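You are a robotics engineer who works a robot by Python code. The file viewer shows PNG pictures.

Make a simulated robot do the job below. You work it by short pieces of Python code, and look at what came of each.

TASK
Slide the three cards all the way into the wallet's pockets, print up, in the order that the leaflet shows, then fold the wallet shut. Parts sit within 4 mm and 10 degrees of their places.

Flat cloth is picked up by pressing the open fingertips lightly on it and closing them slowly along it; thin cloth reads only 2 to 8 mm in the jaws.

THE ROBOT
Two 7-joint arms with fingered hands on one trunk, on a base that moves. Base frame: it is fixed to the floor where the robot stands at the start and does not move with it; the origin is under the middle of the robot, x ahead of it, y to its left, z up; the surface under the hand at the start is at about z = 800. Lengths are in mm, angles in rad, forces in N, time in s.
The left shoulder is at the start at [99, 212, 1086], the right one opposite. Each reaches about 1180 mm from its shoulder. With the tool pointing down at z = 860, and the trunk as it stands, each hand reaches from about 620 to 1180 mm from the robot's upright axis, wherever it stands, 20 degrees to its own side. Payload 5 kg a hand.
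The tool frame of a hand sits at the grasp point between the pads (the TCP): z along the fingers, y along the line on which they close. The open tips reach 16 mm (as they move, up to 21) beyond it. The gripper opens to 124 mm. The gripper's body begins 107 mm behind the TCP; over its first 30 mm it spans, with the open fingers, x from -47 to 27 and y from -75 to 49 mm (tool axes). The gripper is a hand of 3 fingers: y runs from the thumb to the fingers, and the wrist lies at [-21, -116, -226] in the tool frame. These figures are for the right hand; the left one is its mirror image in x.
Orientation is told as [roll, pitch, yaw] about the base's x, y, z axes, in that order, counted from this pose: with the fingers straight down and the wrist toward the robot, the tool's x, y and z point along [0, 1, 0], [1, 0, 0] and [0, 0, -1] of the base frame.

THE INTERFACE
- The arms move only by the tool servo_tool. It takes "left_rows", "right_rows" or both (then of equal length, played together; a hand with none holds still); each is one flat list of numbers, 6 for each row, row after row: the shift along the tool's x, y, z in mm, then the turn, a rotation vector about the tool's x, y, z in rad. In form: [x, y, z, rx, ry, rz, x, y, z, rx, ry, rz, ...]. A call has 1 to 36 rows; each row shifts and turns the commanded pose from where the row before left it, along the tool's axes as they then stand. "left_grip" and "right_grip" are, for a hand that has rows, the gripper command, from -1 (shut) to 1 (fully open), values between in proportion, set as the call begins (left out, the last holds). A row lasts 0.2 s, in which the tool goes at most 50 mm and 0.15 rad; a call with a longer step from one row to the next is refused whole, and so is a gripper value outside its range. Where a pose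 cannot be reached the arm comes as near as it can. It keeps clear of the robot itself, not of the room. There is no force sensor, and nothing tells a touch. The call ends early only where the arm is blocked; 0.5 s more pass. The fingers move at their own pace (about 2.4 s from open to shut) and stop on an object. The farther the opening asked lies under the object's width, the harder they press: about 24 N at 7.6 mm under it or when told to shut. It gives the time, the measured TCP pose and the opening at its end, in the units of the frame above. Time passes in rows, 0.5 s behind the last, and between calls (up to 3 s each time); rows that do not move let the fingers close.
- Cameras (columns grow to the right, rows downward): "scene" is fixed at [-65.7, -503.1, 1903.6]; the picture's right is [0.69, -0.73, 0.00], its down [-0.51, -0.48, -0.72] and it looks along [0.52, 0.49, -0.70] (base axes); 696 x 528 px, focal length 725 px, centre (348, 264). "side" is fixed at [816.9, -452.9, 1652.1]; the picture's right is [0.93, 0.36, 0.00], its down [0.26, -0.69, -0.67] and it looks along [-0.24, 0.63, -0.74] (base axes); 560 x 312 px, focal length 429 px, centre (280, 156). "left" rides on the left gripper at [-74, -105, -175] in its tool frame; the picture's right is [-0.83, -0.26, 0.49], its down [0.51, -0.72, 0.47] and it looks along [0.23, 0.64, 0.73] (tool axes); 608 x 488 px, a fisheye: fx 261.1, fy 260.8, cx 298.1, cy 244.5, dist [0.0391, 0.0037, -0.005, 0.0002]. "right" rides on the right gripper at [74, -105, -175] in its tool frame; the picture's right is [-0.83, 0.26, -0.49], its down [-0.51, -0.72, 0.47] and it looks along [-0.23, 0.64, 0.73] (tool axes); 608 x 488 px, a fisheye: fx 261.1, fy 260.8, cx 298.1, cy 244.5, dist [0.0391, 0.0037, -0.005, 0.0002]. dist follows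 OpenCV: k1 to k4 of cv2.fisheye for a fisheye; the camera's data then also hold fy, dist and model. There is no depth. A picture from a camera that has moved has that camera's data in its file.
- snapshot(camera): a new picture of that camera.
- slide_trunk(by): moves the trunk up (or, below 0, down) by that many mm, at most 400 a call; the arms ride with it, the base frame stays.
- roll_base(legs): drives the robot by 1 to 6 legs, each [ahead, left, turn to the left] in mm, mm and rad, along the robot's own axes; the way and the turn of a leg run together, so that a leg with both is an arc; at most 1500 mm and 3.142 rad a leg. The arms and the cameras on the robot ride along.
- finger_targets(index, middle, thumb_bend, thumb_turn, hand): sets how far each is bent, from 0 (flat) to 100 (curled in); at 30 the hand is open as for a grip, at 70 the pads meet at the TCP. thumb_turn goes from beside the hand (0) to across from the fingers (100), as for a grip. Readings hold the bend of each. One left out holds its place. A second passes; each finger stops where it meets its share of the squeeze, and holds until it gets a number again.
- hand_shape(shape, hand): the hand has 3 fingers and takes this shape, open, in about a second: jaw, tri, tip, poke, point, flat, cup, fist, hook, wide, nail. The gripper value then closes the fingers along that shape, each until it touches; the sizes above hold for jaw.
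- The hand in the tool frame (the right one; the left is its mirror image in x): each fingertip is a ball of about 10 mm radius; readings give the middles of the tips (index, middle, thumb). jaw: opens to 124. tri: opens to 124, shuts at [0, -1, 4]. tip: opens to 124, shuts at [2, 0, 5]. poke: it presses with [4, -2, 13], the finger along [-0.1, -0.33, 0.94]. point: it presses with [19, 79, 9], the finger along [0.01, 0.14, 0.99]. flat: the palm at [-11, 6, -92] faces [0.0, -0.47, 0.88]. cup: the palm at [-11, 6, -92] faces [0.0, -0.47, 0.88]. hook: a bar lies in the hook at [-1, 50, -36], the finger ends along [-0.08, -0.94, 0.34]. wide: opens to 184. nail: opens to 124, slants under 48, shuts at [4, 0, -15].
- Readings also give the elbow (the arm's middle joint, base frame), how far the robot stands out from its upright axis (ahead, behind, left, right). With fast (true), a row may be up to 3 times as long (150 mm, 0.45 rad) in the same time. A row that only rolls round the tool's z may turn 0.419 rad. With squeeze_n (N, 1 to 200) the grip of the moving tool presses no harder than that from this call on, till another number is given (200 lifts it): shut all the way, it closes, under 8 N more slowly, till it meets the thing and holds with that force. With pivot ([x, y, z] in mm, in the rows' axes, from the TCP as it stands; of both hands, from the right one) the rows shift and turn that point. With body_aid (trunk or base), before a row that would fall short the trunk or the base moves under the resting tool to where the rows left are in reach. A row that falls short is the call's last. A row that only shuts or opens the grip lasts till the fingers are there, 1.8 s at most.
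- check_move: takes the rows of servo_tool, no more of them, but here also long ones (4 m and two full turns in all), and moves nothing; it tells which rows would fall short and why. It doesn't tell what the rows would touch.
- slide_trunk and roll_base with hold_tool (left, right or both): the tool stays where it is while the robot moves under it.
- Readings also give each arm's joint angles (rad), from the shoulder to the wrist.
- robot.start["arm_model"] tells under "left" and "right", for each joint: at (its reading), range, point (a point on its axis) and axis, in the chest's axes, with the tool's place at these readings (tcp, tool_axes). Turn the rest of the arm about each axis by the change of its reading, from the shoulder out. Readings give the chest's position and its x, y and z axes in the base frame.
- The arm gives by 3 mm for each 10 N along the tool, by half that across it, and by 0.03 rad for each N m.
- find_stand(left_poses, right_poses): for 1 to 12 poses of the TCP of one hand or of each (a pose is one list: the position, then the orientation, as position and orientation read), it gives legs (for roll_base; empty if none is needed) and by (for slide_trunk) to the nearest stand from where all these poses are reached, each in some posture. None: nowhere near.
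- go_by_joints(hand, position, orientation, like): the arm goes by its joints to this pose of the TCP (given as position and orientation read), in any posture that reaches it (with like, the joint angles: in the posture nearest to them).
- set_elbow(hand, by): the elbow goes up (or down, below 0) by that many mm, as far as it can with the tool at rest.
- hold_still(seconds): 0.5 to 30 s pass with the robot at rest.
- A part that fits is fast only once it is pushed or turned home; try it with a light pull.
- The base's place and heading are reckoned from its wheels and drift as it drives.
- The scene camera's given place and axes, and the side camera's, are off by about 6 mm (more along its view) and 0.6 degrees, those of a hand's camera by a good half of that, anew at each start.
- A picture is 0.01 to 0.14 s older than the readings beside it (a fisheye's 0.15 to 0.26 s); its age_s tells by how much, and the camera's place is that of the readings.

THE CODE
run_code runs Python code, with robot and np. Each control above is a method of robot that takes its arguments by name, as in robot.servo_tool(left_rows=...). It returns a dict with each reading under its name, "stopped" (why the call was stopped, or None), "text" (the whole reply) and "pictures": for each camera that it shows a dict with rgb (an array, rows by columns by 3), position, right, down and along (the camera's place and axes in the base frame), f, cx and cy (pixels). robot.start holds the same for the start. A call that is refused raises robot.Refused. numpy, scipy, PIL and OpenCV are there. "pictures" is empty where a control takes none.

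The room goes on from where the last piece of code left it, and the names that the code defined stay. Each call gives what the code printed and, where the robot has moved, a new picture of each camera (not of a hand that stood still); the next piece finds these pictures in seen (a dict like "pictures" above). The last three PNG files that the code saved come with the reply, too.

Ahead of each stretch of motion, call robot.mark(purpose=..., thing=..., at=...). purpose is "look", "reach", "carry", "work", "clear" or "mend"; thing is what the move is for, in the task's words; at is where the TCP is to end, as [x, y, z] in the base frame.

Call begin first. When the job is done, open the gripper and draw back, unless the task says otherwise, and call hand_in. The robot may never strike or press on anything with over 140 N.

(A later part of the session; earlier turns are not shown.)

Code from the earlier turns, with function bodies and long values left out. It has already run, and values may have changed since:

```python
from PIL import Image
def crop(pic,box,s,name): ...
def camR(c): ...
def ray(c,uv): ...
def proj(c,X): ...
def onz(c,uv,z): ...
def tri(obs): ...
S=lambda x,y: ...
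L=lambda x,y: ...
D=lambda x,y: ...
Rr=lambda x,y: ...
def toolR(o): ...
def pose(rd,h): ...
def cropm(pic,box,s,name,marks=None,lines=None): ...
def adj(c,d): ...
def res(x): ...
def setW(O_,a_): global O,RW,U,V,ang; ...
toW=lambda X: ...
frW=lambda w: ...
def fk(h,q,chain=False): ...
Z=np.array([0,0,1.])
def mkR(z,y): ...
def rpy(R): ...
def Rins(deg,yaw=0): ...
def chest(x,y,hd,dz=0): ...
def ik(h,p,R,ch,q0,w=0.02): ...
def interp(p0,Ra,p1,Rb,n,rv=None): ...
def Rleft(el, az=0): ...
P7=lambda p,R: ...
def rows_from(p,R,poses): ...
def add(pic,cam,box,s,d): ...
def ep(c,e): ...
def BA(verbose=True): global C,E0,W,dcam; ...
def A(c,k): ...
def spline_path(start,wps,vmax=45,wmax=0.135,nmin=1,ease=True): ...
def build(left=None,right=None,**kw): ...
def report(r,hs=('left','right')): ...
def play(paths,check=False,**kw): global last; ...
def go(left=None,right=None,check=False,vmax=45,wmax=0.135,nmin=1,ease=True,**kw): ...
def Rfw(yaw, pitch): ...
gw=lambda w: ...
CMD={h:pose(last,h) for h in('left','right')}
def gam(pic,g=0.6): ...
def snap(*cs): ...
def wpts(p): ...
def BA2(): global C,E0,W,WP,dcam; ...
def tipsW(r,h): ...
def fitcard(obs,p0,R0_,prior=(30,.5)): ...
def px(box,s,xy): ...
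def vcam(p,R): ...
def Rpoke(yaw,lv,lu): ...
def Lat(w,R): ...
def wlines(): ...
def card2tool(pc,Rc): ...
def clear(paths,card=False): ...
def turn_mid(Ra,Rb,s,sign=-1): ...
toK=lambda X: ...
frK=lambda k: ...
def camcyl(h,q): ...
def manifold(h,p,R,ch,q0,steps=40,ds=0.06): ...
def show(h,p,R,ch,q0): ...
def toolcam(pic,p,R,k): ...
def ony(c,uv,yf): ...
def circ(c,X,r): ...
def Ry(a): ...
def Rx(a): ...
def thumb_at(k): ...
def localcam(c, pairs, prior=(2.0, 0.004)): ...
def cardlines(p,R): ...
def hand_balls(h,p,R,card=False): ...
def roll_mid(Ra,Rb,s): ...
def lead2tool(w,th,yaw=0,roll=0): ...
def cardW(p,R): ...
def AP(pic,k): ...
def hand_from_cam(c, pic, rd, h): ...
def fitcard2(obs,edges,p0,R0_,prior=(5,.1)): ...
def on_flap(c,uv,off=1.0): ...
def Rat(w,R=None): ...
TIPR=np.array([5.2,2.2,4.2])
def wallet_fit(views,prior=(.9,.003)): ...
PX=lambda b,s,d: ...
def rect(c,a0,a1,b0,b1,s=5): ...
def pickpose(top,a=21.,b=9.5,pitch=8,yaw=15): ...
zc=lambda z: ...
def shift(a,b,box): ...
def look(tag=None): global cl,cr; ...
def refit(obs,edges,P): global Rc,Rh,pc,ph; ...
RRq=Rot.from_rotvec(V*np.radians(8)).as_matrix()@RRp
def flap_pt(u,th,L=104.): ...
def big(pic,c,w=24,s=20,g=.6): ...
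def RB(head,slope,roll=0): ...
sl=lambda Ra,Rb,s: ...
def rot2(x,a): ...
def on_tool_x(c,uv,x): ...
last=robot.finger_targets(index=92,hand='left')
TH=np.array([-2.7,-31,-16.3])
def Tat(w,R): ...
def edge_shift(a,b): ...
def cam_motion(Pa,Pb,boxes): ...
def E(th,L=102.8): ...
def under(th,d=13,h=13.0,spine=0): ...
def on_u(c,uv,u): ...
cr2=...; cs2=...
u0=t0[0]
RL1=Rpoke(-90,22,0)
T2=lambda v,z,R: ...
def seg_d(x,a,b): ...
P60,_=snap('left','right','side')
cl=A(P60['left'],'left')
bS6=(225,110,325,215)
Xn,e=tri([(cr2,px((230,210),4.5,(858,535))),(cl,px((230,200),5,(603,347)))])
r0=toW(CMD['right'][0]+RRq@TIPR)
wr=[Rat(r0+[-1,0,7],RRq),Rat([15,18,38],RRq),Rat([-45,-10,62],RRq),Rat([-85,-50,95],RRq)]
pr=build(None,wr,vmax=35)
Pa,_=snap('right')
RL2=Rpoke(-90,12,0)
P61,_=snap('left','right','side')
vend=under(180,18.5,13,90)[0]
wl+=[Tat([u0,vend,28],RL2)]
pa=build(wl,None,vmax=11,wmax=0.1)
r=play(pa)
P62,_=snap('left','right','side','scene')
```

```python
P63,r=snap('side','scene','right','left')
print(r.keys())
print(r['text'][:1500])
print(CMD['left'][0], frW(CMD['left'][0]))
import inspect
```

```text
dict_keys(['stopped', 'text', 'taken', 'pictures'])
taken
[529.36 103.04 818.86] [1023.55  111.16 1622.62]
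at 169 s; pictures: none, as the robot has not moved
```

```python
def proj_(c,p):
    try: return proj(c,p)
    except NameError: pass
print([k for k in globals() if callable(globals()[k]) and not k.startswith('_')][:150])
Image.fromarray(P63['right']['rgb']).resize((1216,976),Image.BICUBIC).save('r.png')
Image.fromarray(P63['side']['rgb']).resize((1680,936),Image.BICUBIC).save('s.png')
Image.fromarray(P63['left']['rgb']).resize((1216,976),Image.BICUBIC).save('l.png')
```

```text
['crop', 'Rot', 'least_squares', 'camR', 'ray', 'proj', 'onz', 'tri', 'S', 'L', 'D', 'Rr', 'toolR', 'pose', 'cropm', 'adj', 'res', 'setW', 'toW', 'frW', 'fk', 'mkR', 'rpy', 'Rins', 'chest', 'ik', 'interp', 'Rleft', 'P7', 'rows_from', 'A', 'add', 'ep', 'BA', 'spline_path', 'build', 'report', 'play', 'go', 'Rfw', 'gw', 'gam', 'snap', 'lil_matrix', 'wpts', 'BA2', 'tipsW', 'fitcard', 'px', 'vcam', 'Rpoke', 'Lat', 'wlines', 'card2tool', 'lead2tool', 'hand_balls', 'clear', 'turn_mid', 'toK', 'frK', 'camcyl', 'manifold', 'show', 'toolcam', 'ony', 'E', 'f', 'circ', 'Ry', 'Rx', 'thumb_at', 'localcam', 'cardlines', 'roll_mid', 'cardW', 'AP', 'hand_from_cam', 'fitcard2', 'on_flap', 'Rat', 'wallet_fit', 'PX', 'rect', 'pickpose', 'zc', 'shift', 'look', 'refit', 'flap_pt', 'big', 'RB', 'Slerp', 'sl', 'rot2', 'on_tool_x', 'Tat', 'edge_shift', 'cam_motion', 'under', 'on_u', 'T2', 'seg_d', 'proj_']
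at 169 s; pictures: r.png, s.png, l.png
```

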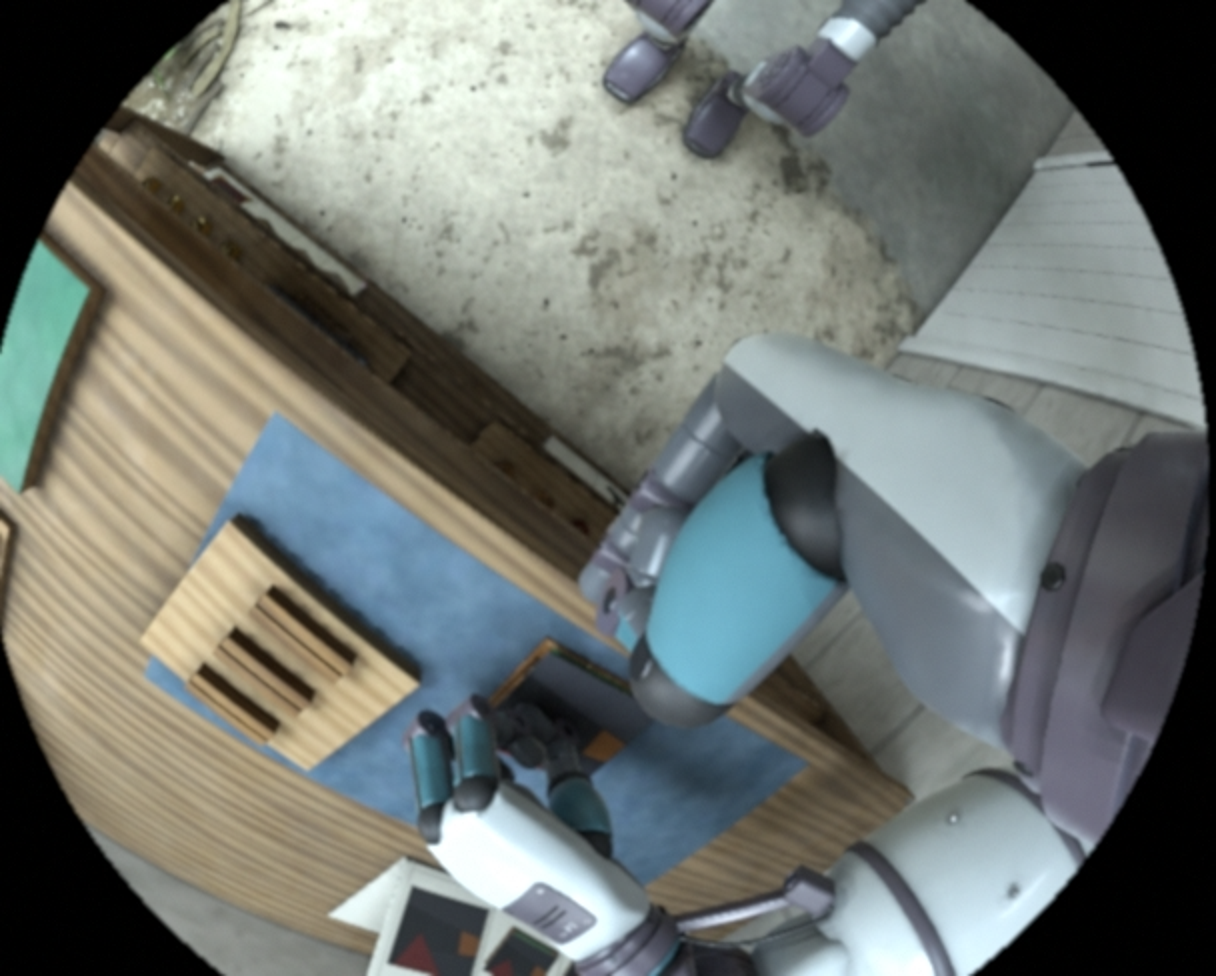

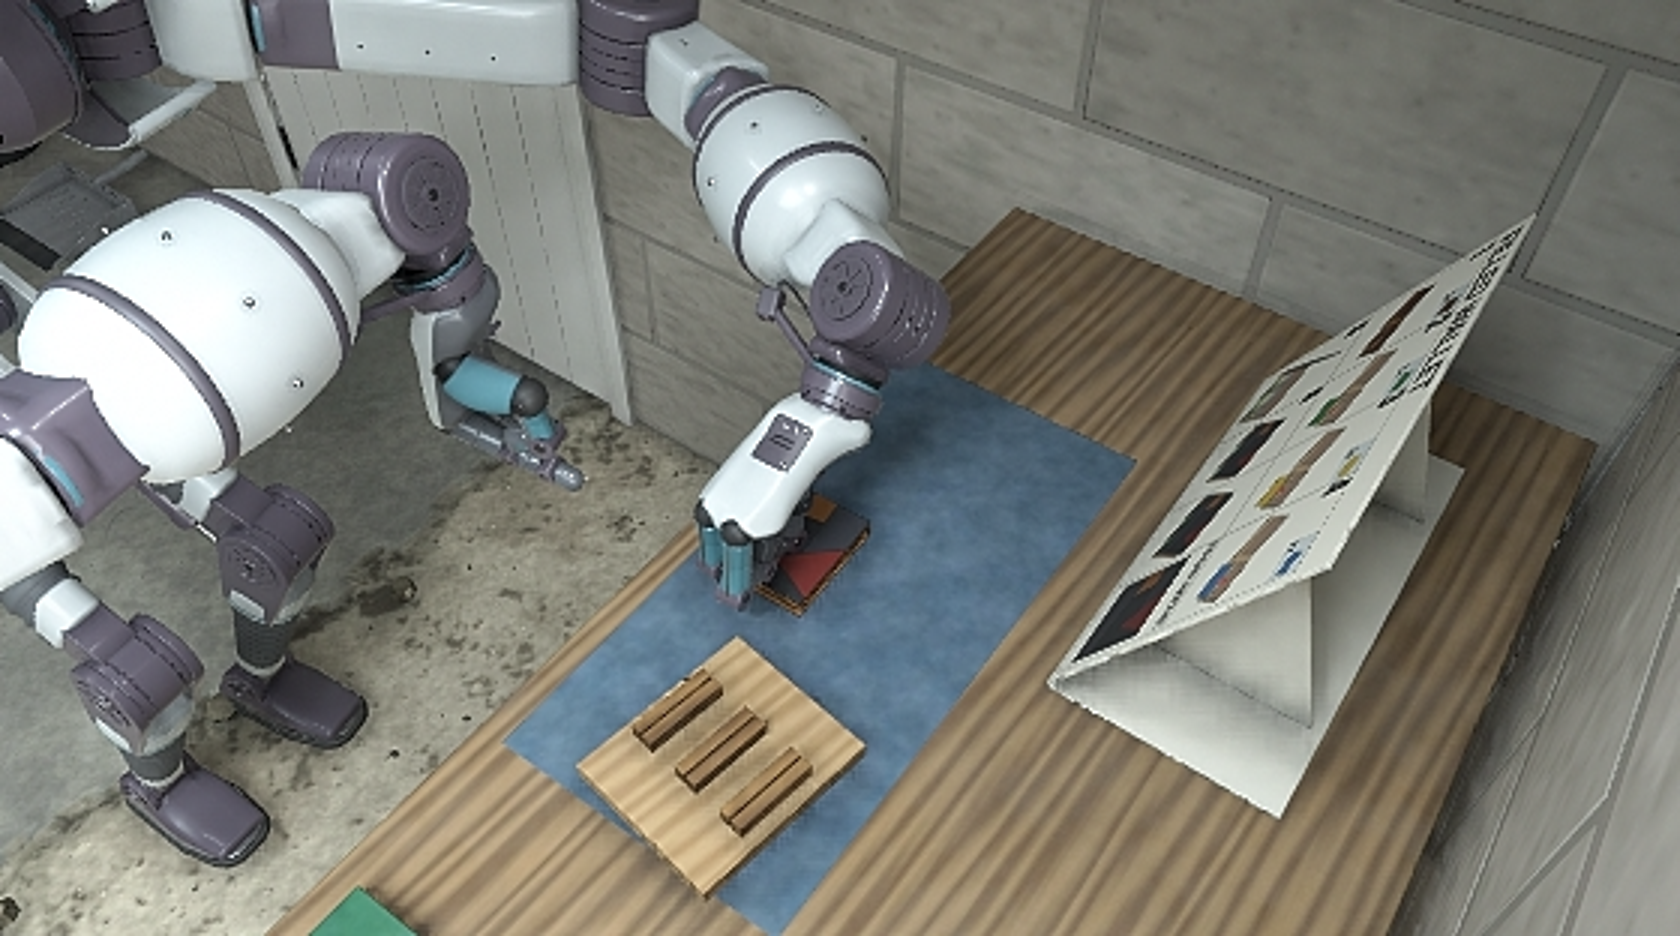

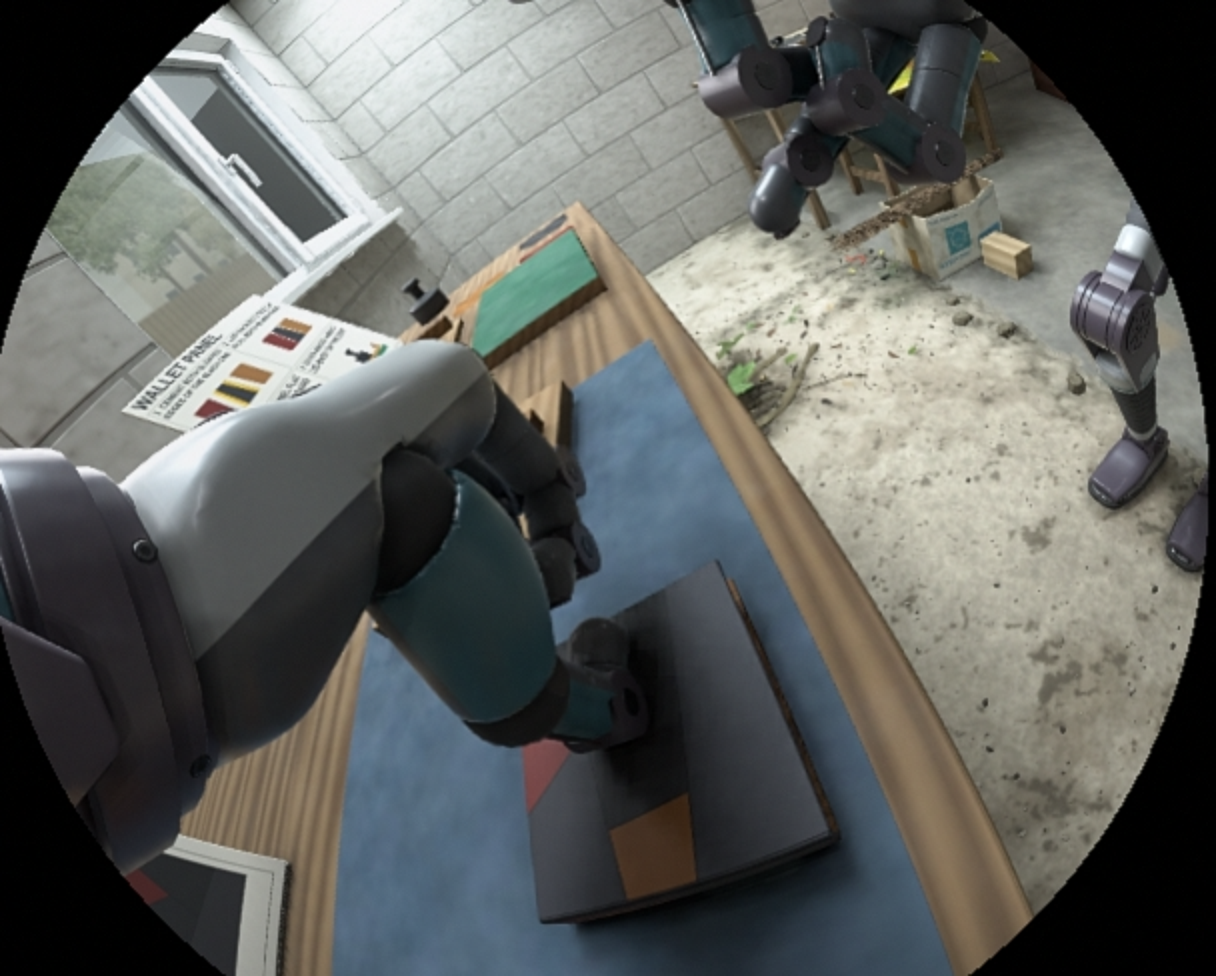

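```python
cr=A(P63['right'],'right'); cl=A(P63['left'],'left'); cs=A(P63['side'],'side')
def wl(c,pts): return [proj(c,frW(p)) for p in pts]
g=lambda p:dict(p,rgb=gam(p['rgb'],0.6)) 
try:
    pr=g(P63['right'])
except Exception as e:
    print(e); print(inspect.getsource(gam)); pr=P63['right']
cropm(pr,(235,305,335,385),10,'r.png',marks=wl(cr,[(0,0,0),(0,1,17.6),(0,30,17.6),(40,1,17.6),(40,0,0)]))
cropm(g(P63['side']),(240,155,300,215),14,'s.png')
cropm(g(P63['left']),(250,265,440,475),5,'l.png',marks=wl(cl,[(0,0,0),(0,1,17.6),(0,70,17.6),(0,70,0),(95,70,17.6)]))
print(toW(CMD['left'][0]+CMD['left'][1]@TH))
```

```text
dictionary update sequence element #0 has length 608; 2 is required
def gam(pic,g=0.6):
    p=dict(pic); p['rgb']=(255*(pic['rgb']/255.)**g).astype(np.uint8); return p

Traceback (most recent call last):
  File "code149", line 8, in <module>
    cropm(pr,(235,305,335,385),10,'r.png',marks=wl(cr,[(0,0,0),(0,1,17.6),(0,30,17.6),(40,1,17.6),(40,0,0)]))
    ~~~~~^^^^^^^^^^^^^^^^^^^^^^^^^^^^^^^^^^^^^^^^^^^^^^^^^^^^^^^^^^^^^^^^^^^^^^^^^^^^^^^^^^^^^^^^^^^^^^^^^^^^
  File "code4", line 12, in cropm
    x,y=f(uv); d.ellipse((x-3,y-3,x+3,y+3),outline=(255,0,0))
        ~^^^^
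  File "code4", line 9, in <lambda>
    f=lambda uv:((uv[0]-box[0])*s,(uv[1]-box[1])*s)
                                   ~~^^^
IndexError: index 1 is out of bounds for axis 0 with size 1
at 169 s; pictures: none, as the robot has not moved
```

```python
def wl(c,pts): return [np.ravel(proj(c,frW(p))) for p in pts]
cropm(gam(P63['right']),(235,305,335,385),10,'r.png',marks=wl(cr,[(0,0,0),(0,1,17.6),(0,30,17.6),(40,1,17.6),(40,0,0)]))
cropm(gam(P63['side']),(240,155,300,215),14,'s.png')
cropm(gam(P63['left']),(250,265,440,475),5,'l.png',marks=wl(cl,[(0,0,0),(0,1,17.6),(0,70,17.6),(0,70,0),(95,70,17.6)]))
print(toW(CMD['left'][0]+CMD['left'][1]@TH))
```

```text
[47.57 15.3  24.6 ]
at 169 s; pictures: r.png, s.png, l.png
```

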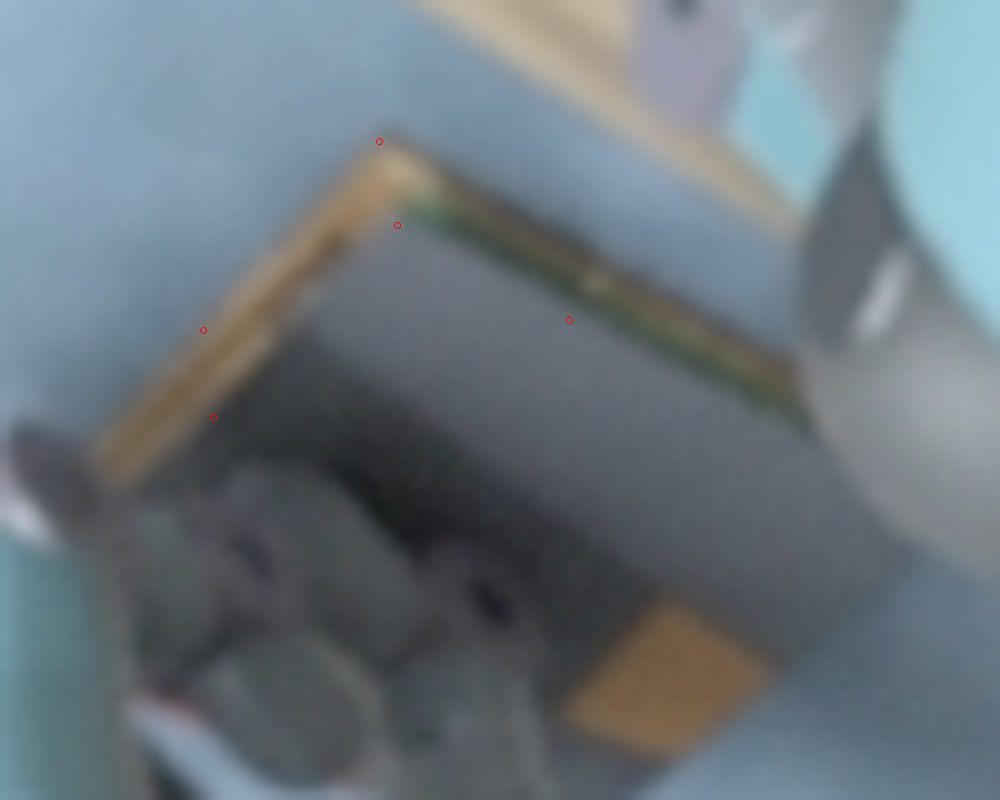

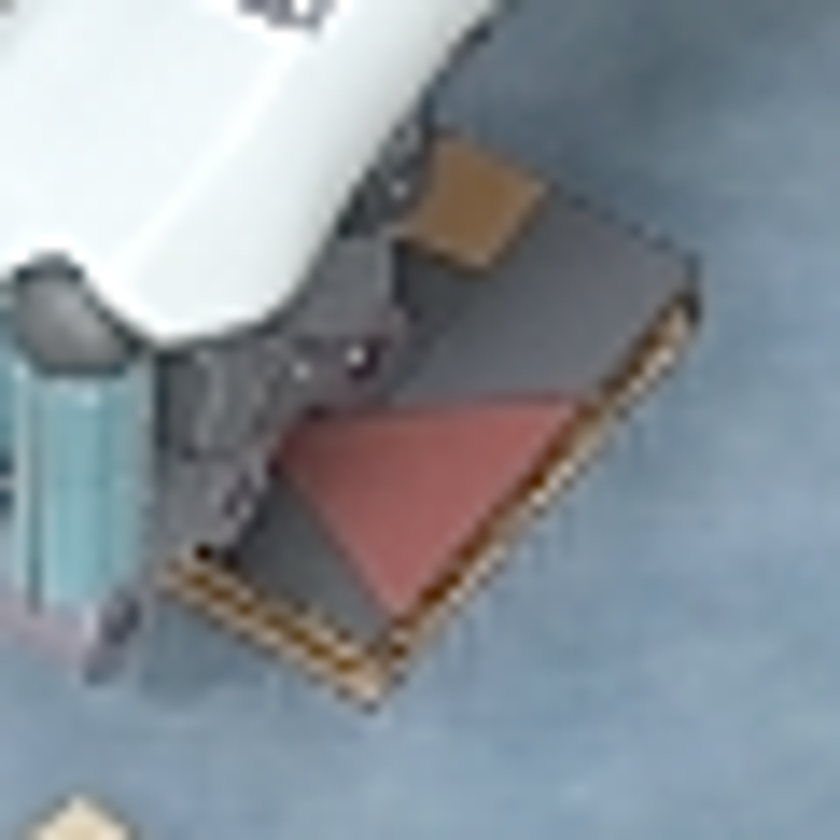

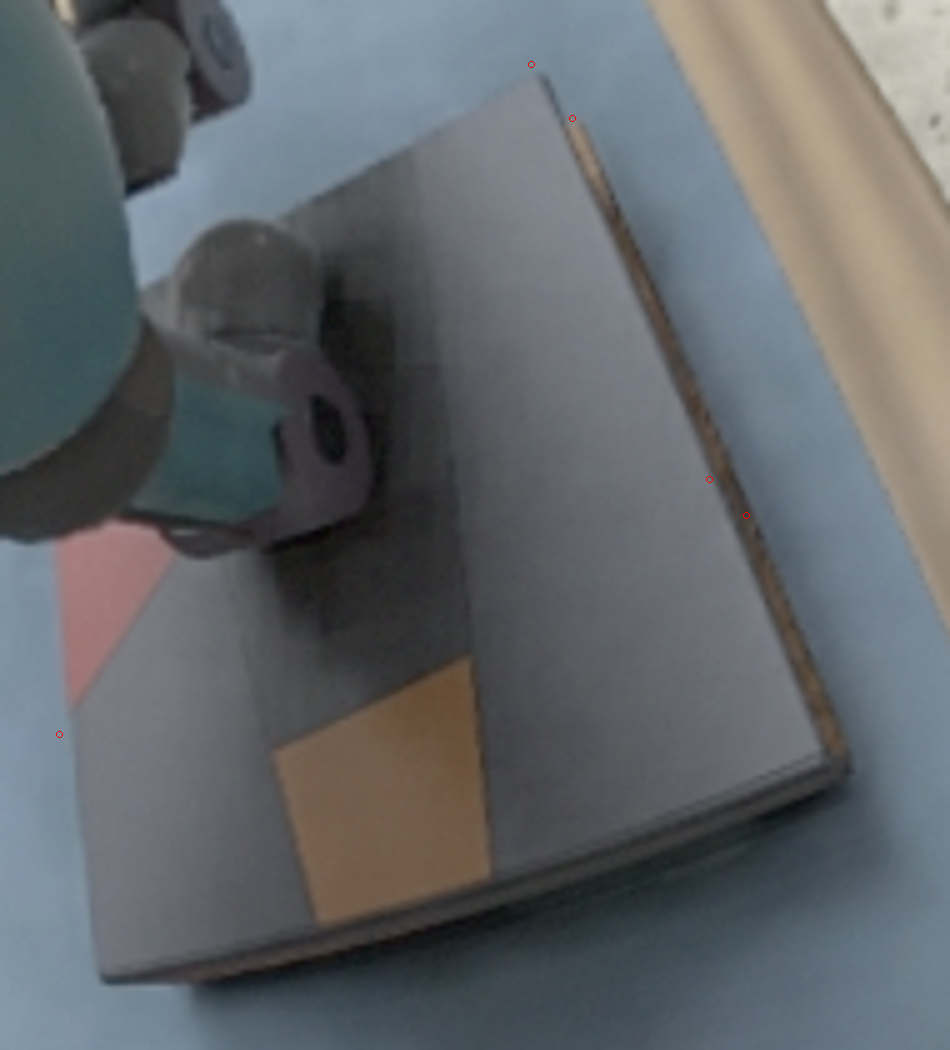

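```python
Mw=np.array([U,V,Z])
print(np.round(Mw@RL2,2), TH)
p,R=CMD['left']
print('tcp',toW(p))
for nm,t in dict(open_thumb=[0,-72,2],open_idx=[-9,71,4],open_mid=[16,72,5],wrist=[21,-116,-226]).items(): print(nm,toW(p+R@np.array(t)))
p,R=CMD['right']
print('right tcp',toW(p))
for nm,t in dict(open_thumb=[0,-72,2],open_idx=[9,71,4],open_mid=[-16,72,5],wrist=[-21,-116,-226]).items(): print(nm,toW(p+R@np.array(t)))
print({k:v for k,v in last.items() if k not in('pictures','text')})
```

```text
[[ 1.    0.    0.  ]
 [ 0.   -0.98 -0.21]
 [-0.    0.21 -0.98]] [ -2.7 -31.  -16.3]
tcp [ 50.27 -18.41  15.1 ]
open_thumb [50.27 51.6  -1.82]
open_idx [ 41.27 -88.69  25.95]
open_mid [ 66.27 -89.88  25.18]
wrist [ 71.27 142.04 212.05]
right tcp [-87.54 -45.55  99.83]
open_thumb [-41.68 -45.86 155.36]
open_idx [-127.04  -53.18   40.5 ]
open_mid [-129.87  -28.33   41.72]
wrist [-194.74  -61.74  330.52]
{'stopped': None, 'time_s': 169.2, 'left_position': [530.6, 105.3, 819.4], 'left_orientation': [0.007, -0.204, -1.806], 'left_width': 22.3, 'left_shape': 'fingers', 'left_bend': [92.0, 93.0, 50.0, 100.0], 'left_fingertips': [[-7.2, -17.9, -51.2], [13.8, -4.7, -57.4], [-1.8, -31.7, -17.1]], 'left_joint angles': [2.033, 0.62, -1.435, 1.29, 2.206, -1.178, -1.211], 'left_elbow': [241.1, 536.9, 1022.5], 'right_position': [386.8, 107.0, 904.5], 'right_orientation': [-0.171, 0.909, 2.899], 'right_width': 0.1, 'right_shape': 'poke', 'right_bend': [71.0, 93.0, 100.0, 100.0], 'right_fingertips': [[5.6, 0.9, 3.4], [-12.8, -4.9, -56.8], [8.2, -5.3, -49.8]], 'right_joint angles': [2.328, 0.463, -1.6, 2.026, -1.731, 1.445, 1.606], 'right_elbow': [194.4, -319.9, 1141.0], "left joints allow a turn about the tool's z of": [1.92, -4.189], 'trunk travel left (down, up)': [-275.0, 289.0], 'robot x, y, heading':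 [-302.0, 126.1, -0.095], 'stands out': [938.0, 297.0, 547.0, 464.0], 'chest position': [-220.4, 117.9, 1098.0], 'chest axes': [[0.8037, -0.0791, -0.5898], [0.098, 0.9952, 0.0], [0.5869, -0.0578, 0.8076]]}
at 169 s; pictures: none, as the robot has not moved
```

```python
w1=[Tat([u0,15.3,42],RL2),Tat([u0-3,28,85],RL2)]
w2=[Tat([15,130,150],RL2)]
pa=build(left=w1,vmax=25); clear(pa); play(pa,check=True)
save=CMD['left']; CMD['left']=w1[-1]; pb=build(left=w2,vmax=35); clear(pb); CMD['left']=save
pall={'left':pa['left']+pb['left']}
play(pall,check=True)
```

```text
hand-hand, left low, right low, over cards [(106, 21, 78, None), (105, 42, 78, None), (106, 61, 78, None)]
3 every row is in reach
left fingertips at the last pose, as now bent (base frame): [[530.0, 148.0, 925.0], [547.0, 132.0, 933.0], [537.0, 153.0, 889.0]]
hand-hand, left low, right low, over cards [(108, 68, 78, None), (116, 85, 78, None), (127, 101, 78, None), (144, 118, 78, None), (151, 126, 78, None)]
8 every row is in reach
left fingertips at the last pose, as now bent (base frame): [[525.0, 254.0, 990.0], [541.0, 238.0, 998.0], [531.0, 259.0, 954.0]]
at 169 s; pictures: scene, side
```

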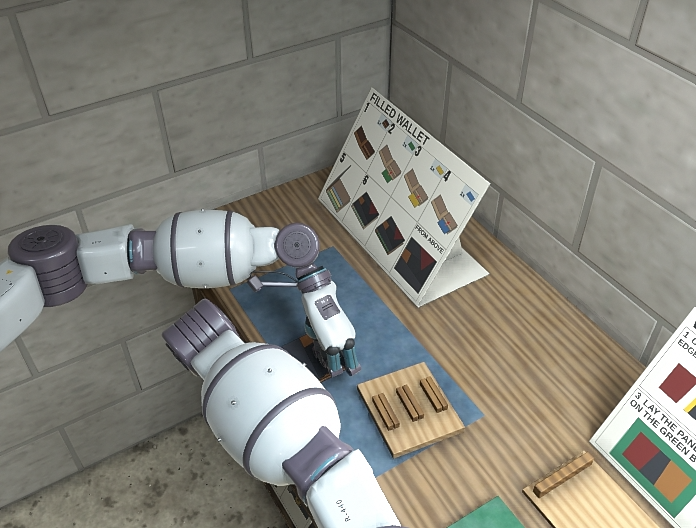

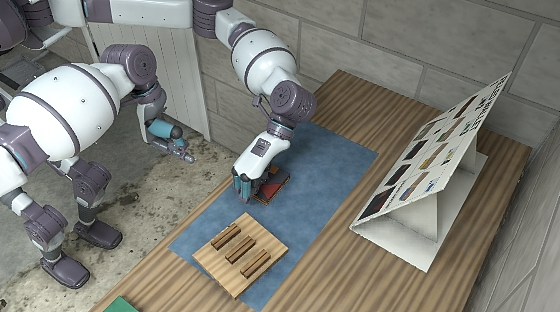

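```python
print('elbow',toW(np.array(last['left_elbow'])))
w2=[Tat([25,80,155],RL2)]
robot.mark(purpose='clear',thing='the shut wallet',at=[float(x) for x in w2[-1][0]])
go(left=w1,vmax=25)
print('elbow',toW(np.array(last['left_elbow'])))
if not last['stopped']:
    go(left=w2,vmax=30,left_grip=1)
    print('elbow',toW(np.array(last['left_elbow'])), last['left_shape'],last['left_width'],last['left_bend'])
```

```text
elbow [-329.98  337.59  218.74]
left W [49.95 -3.43 74.24] err [ 2.68  2.28 -1.26] rot err [ 0.08 -0.5  -0.14] w 22.7 q [ 2.1   0.64 -1.42  1.31  2.23 -1.23 -1.17]
elbow [-329.22  347.43  248.04]
left W [ 28.95  50.28 144.94] err [ 1.25  3.99 -0.56] rot err [ 0.08 -0.39 -0.17] w 67.1 q [ 2.17  0.73 -1.39  1.34  2.27 -1.33 -1.15]
elbow [-357.94  373.33  276.54] nail 67.1 [46.0, 93.0, 35.0, 100.0]
at 171 s; pictures: scene, left, side
```

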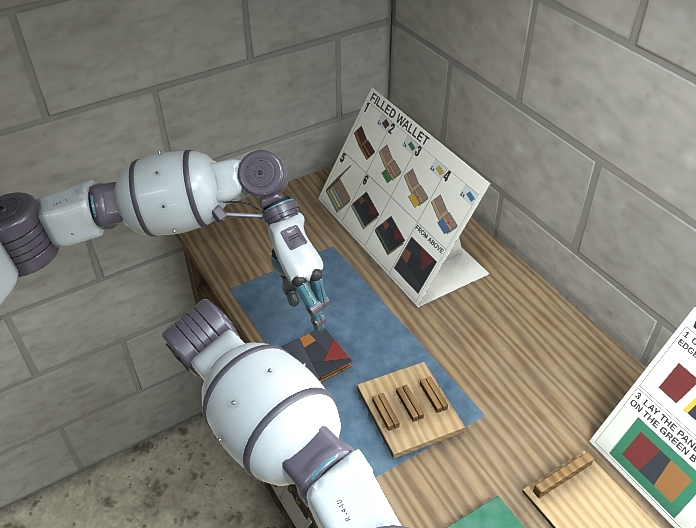

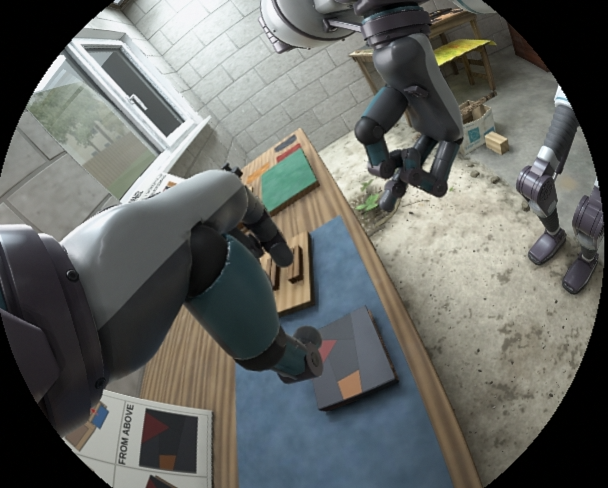

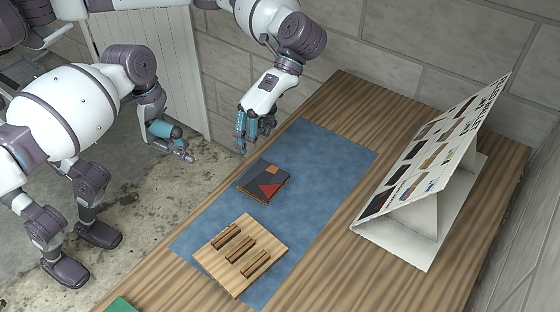

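```python
robot.mark(purpose='clear',thing='the shut wallet',at=[float(x) for x in CMD['right'][0]])
r=robot.hand_shape(shape='jaw',hand='right'); print(r['stopped'],r['time_s'],r['left_width'],r['right_width'],r['left_bend'],r['right_bend'])
P64,r=snap('side','scene','right','left')
cr=A(P64['right'],'right')
cropm(gam(P64['right']),(215,295,365,425),7,'r.png',marks=wl(cr,[(0,0,0),(0,1,17.6),(0,30,17.6),(40,1,17.6),(40,0,0)]))
cropm(gam(P64['side']),(228,150,300,215),13,'s.png')
cropm(gam(P64['scene']),(275,320,365,390),11,'c.png')
```

```text
None 172.4 110.5 116.0 [31.0, 93.0, 34.0, 98.0] [31.0, 33.0, 33.0, 97.0]
at 173 s; pictures: scene, right, left, side, r.png, s.png, c.png
```

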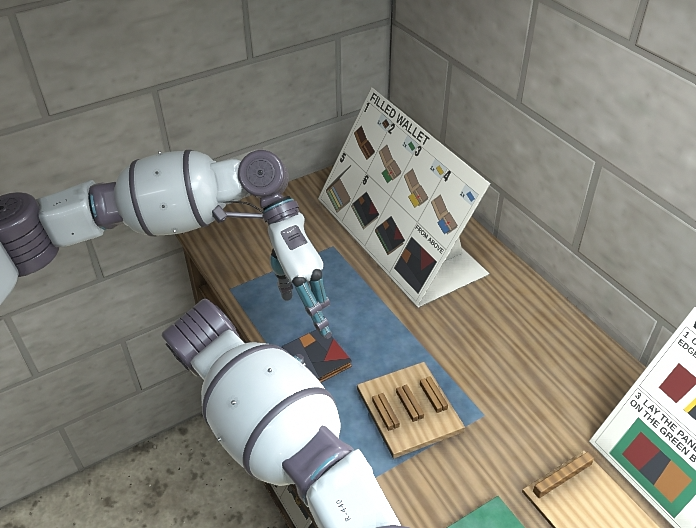

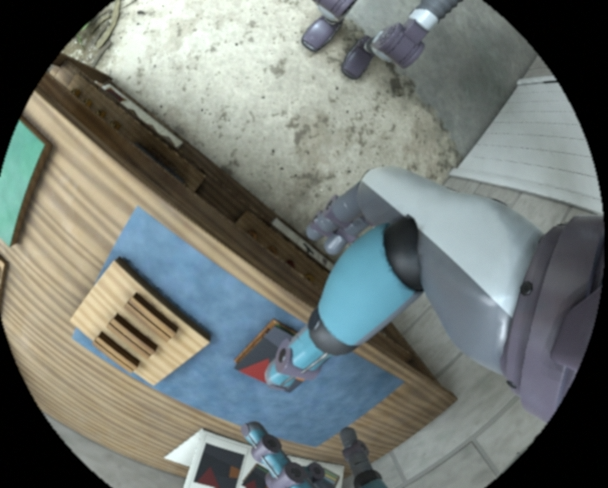

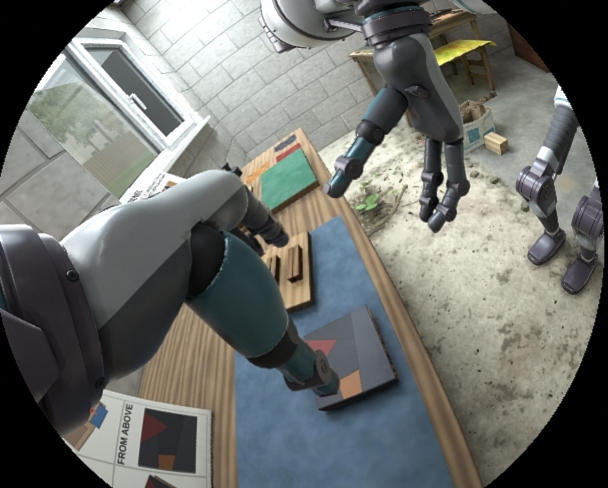

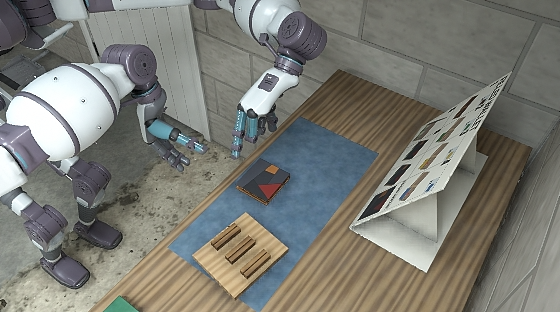

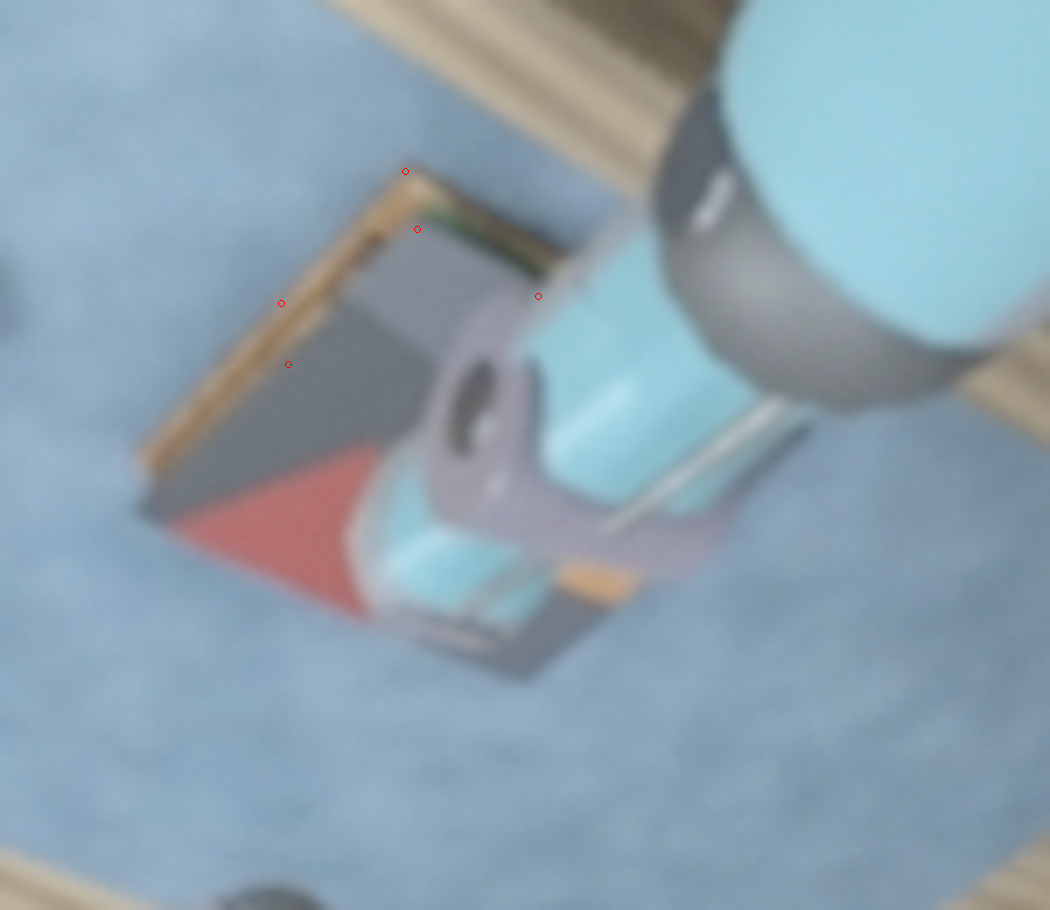

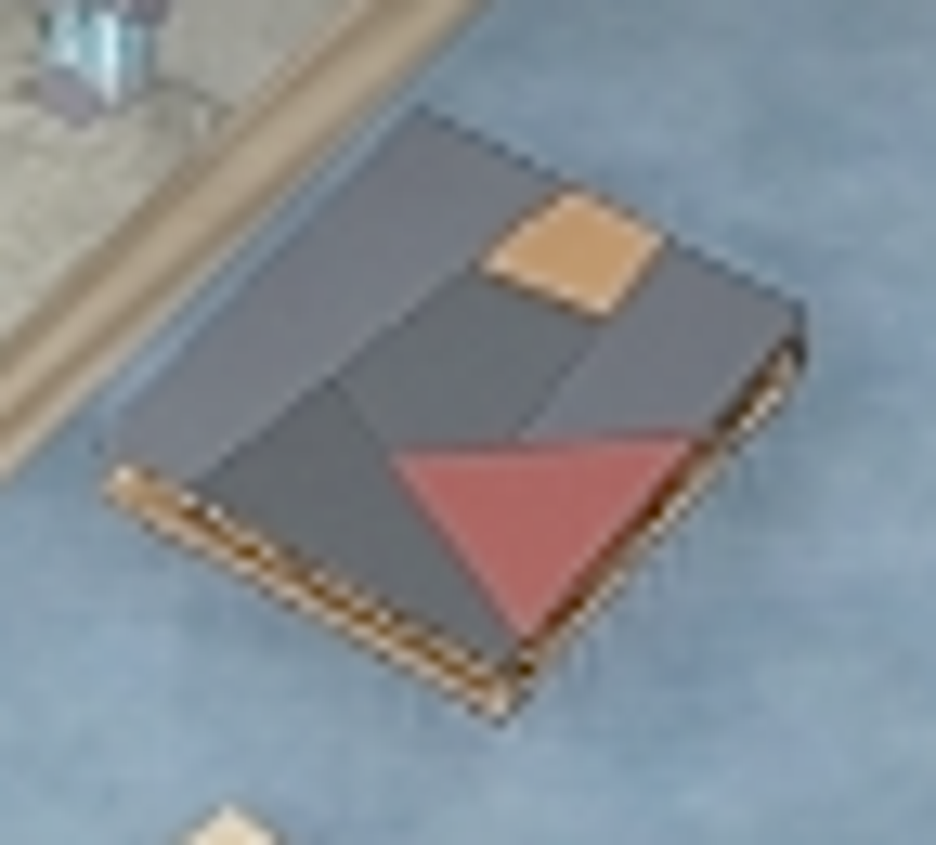

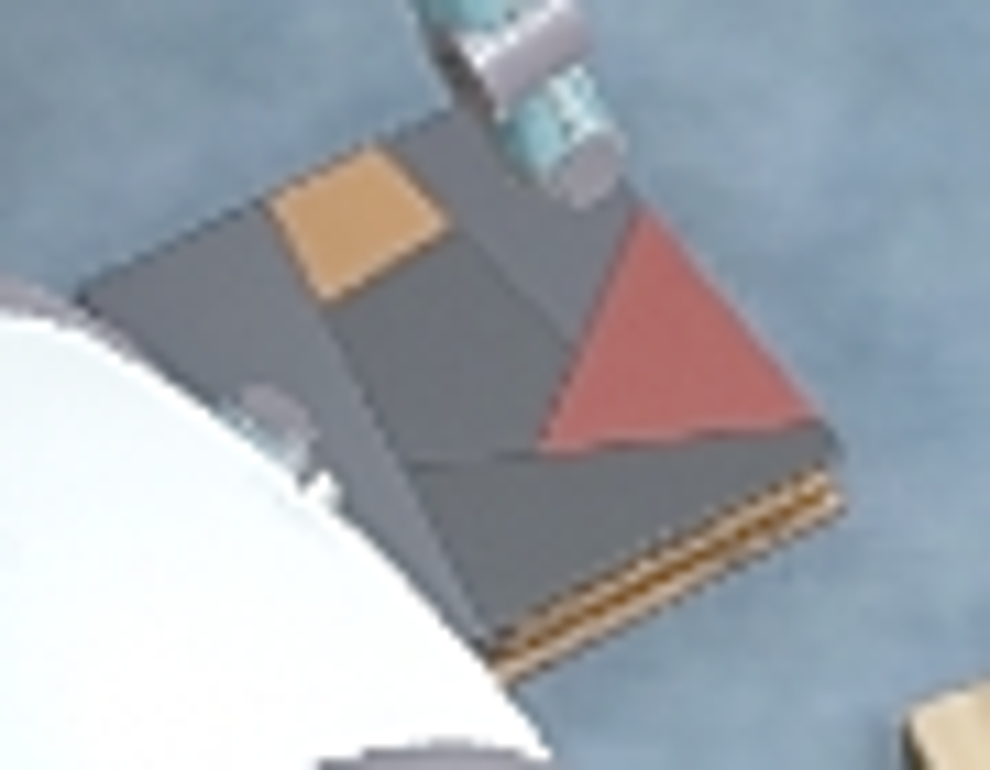

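```python
r=robot.hold_still(seconds=3)
P65,_=snap('side','right')
for cam,box in(('side',(228,150,300,215)),('right',(228,310,290,375))):
    a=P64[cam]['rgb'][box[1]:box[3],box[0]:box[2]].astype(float); b=P65[cam]['rgb'][box[1]:box[3],box[0]:box[2]].astype(float)
    print(cam,np.abs(a-b).mean(),np.abs(a-b).max())
im=Image.new('RGB',(1500,680))
for i,P in enumerate((P63,P64,P65)):
    im.paste(cropm(gam(P['right']),(250,312,300,352),10,None),(500*i,0))
    im.paste(cropm(gam(P['side']),(245,180,295,208),10,None),(500*i,400))
im.save('cmp.png')
```

```text
side 0.875997150997151 19.0
right 4.311248966087676 77.0
at 178 s; pictures: scene, side, cmp.png
```

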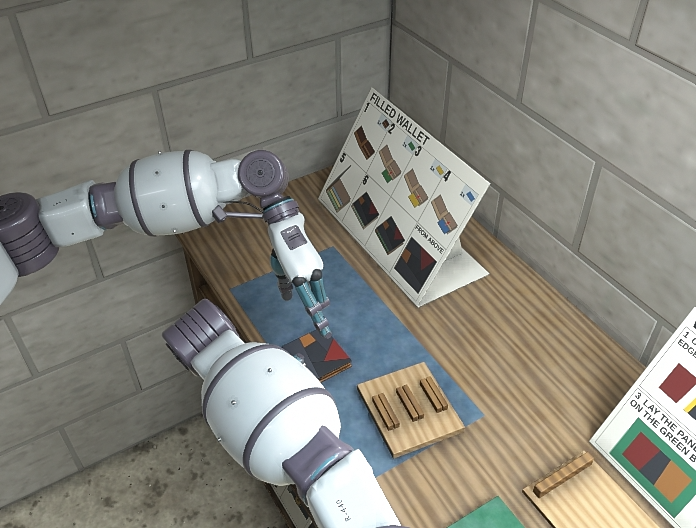

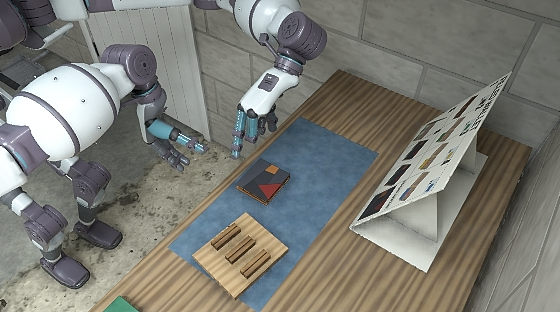

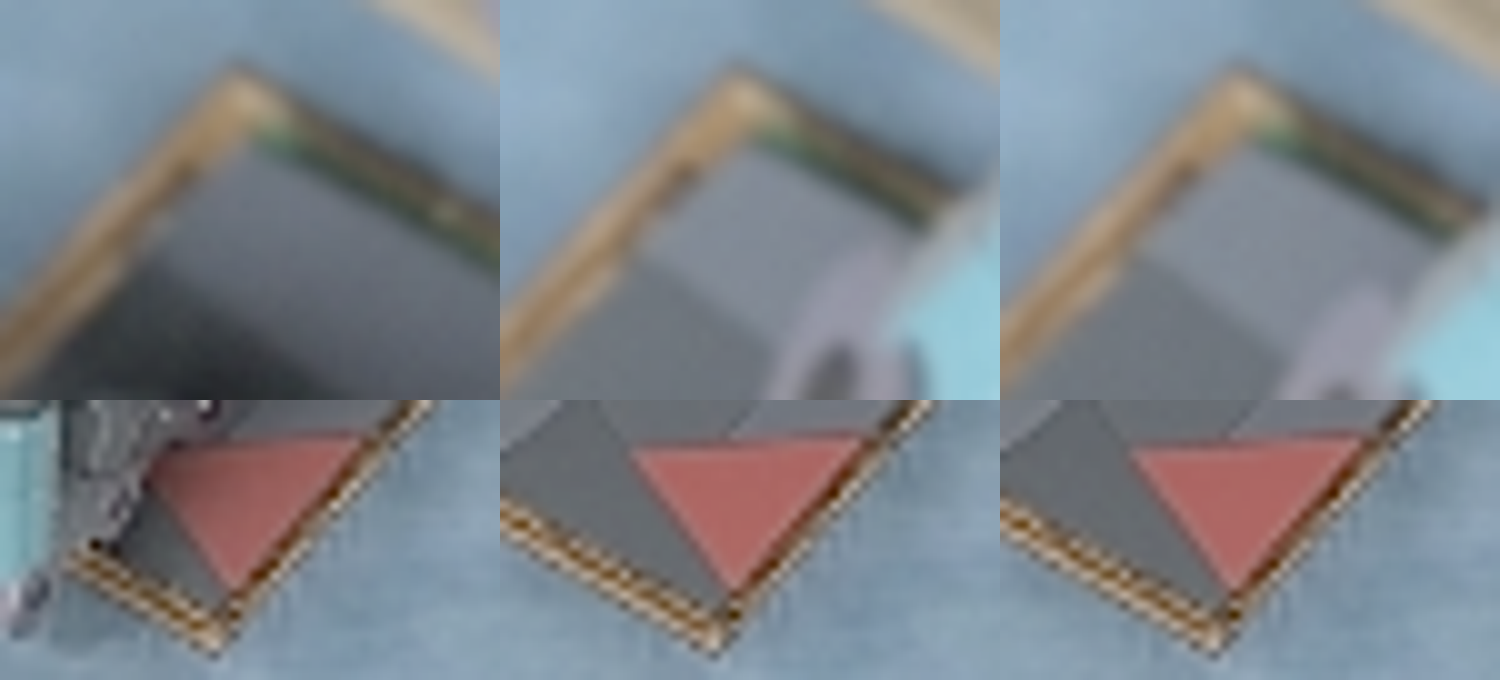

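Request:
hand_in()

```text
Handed in.
```

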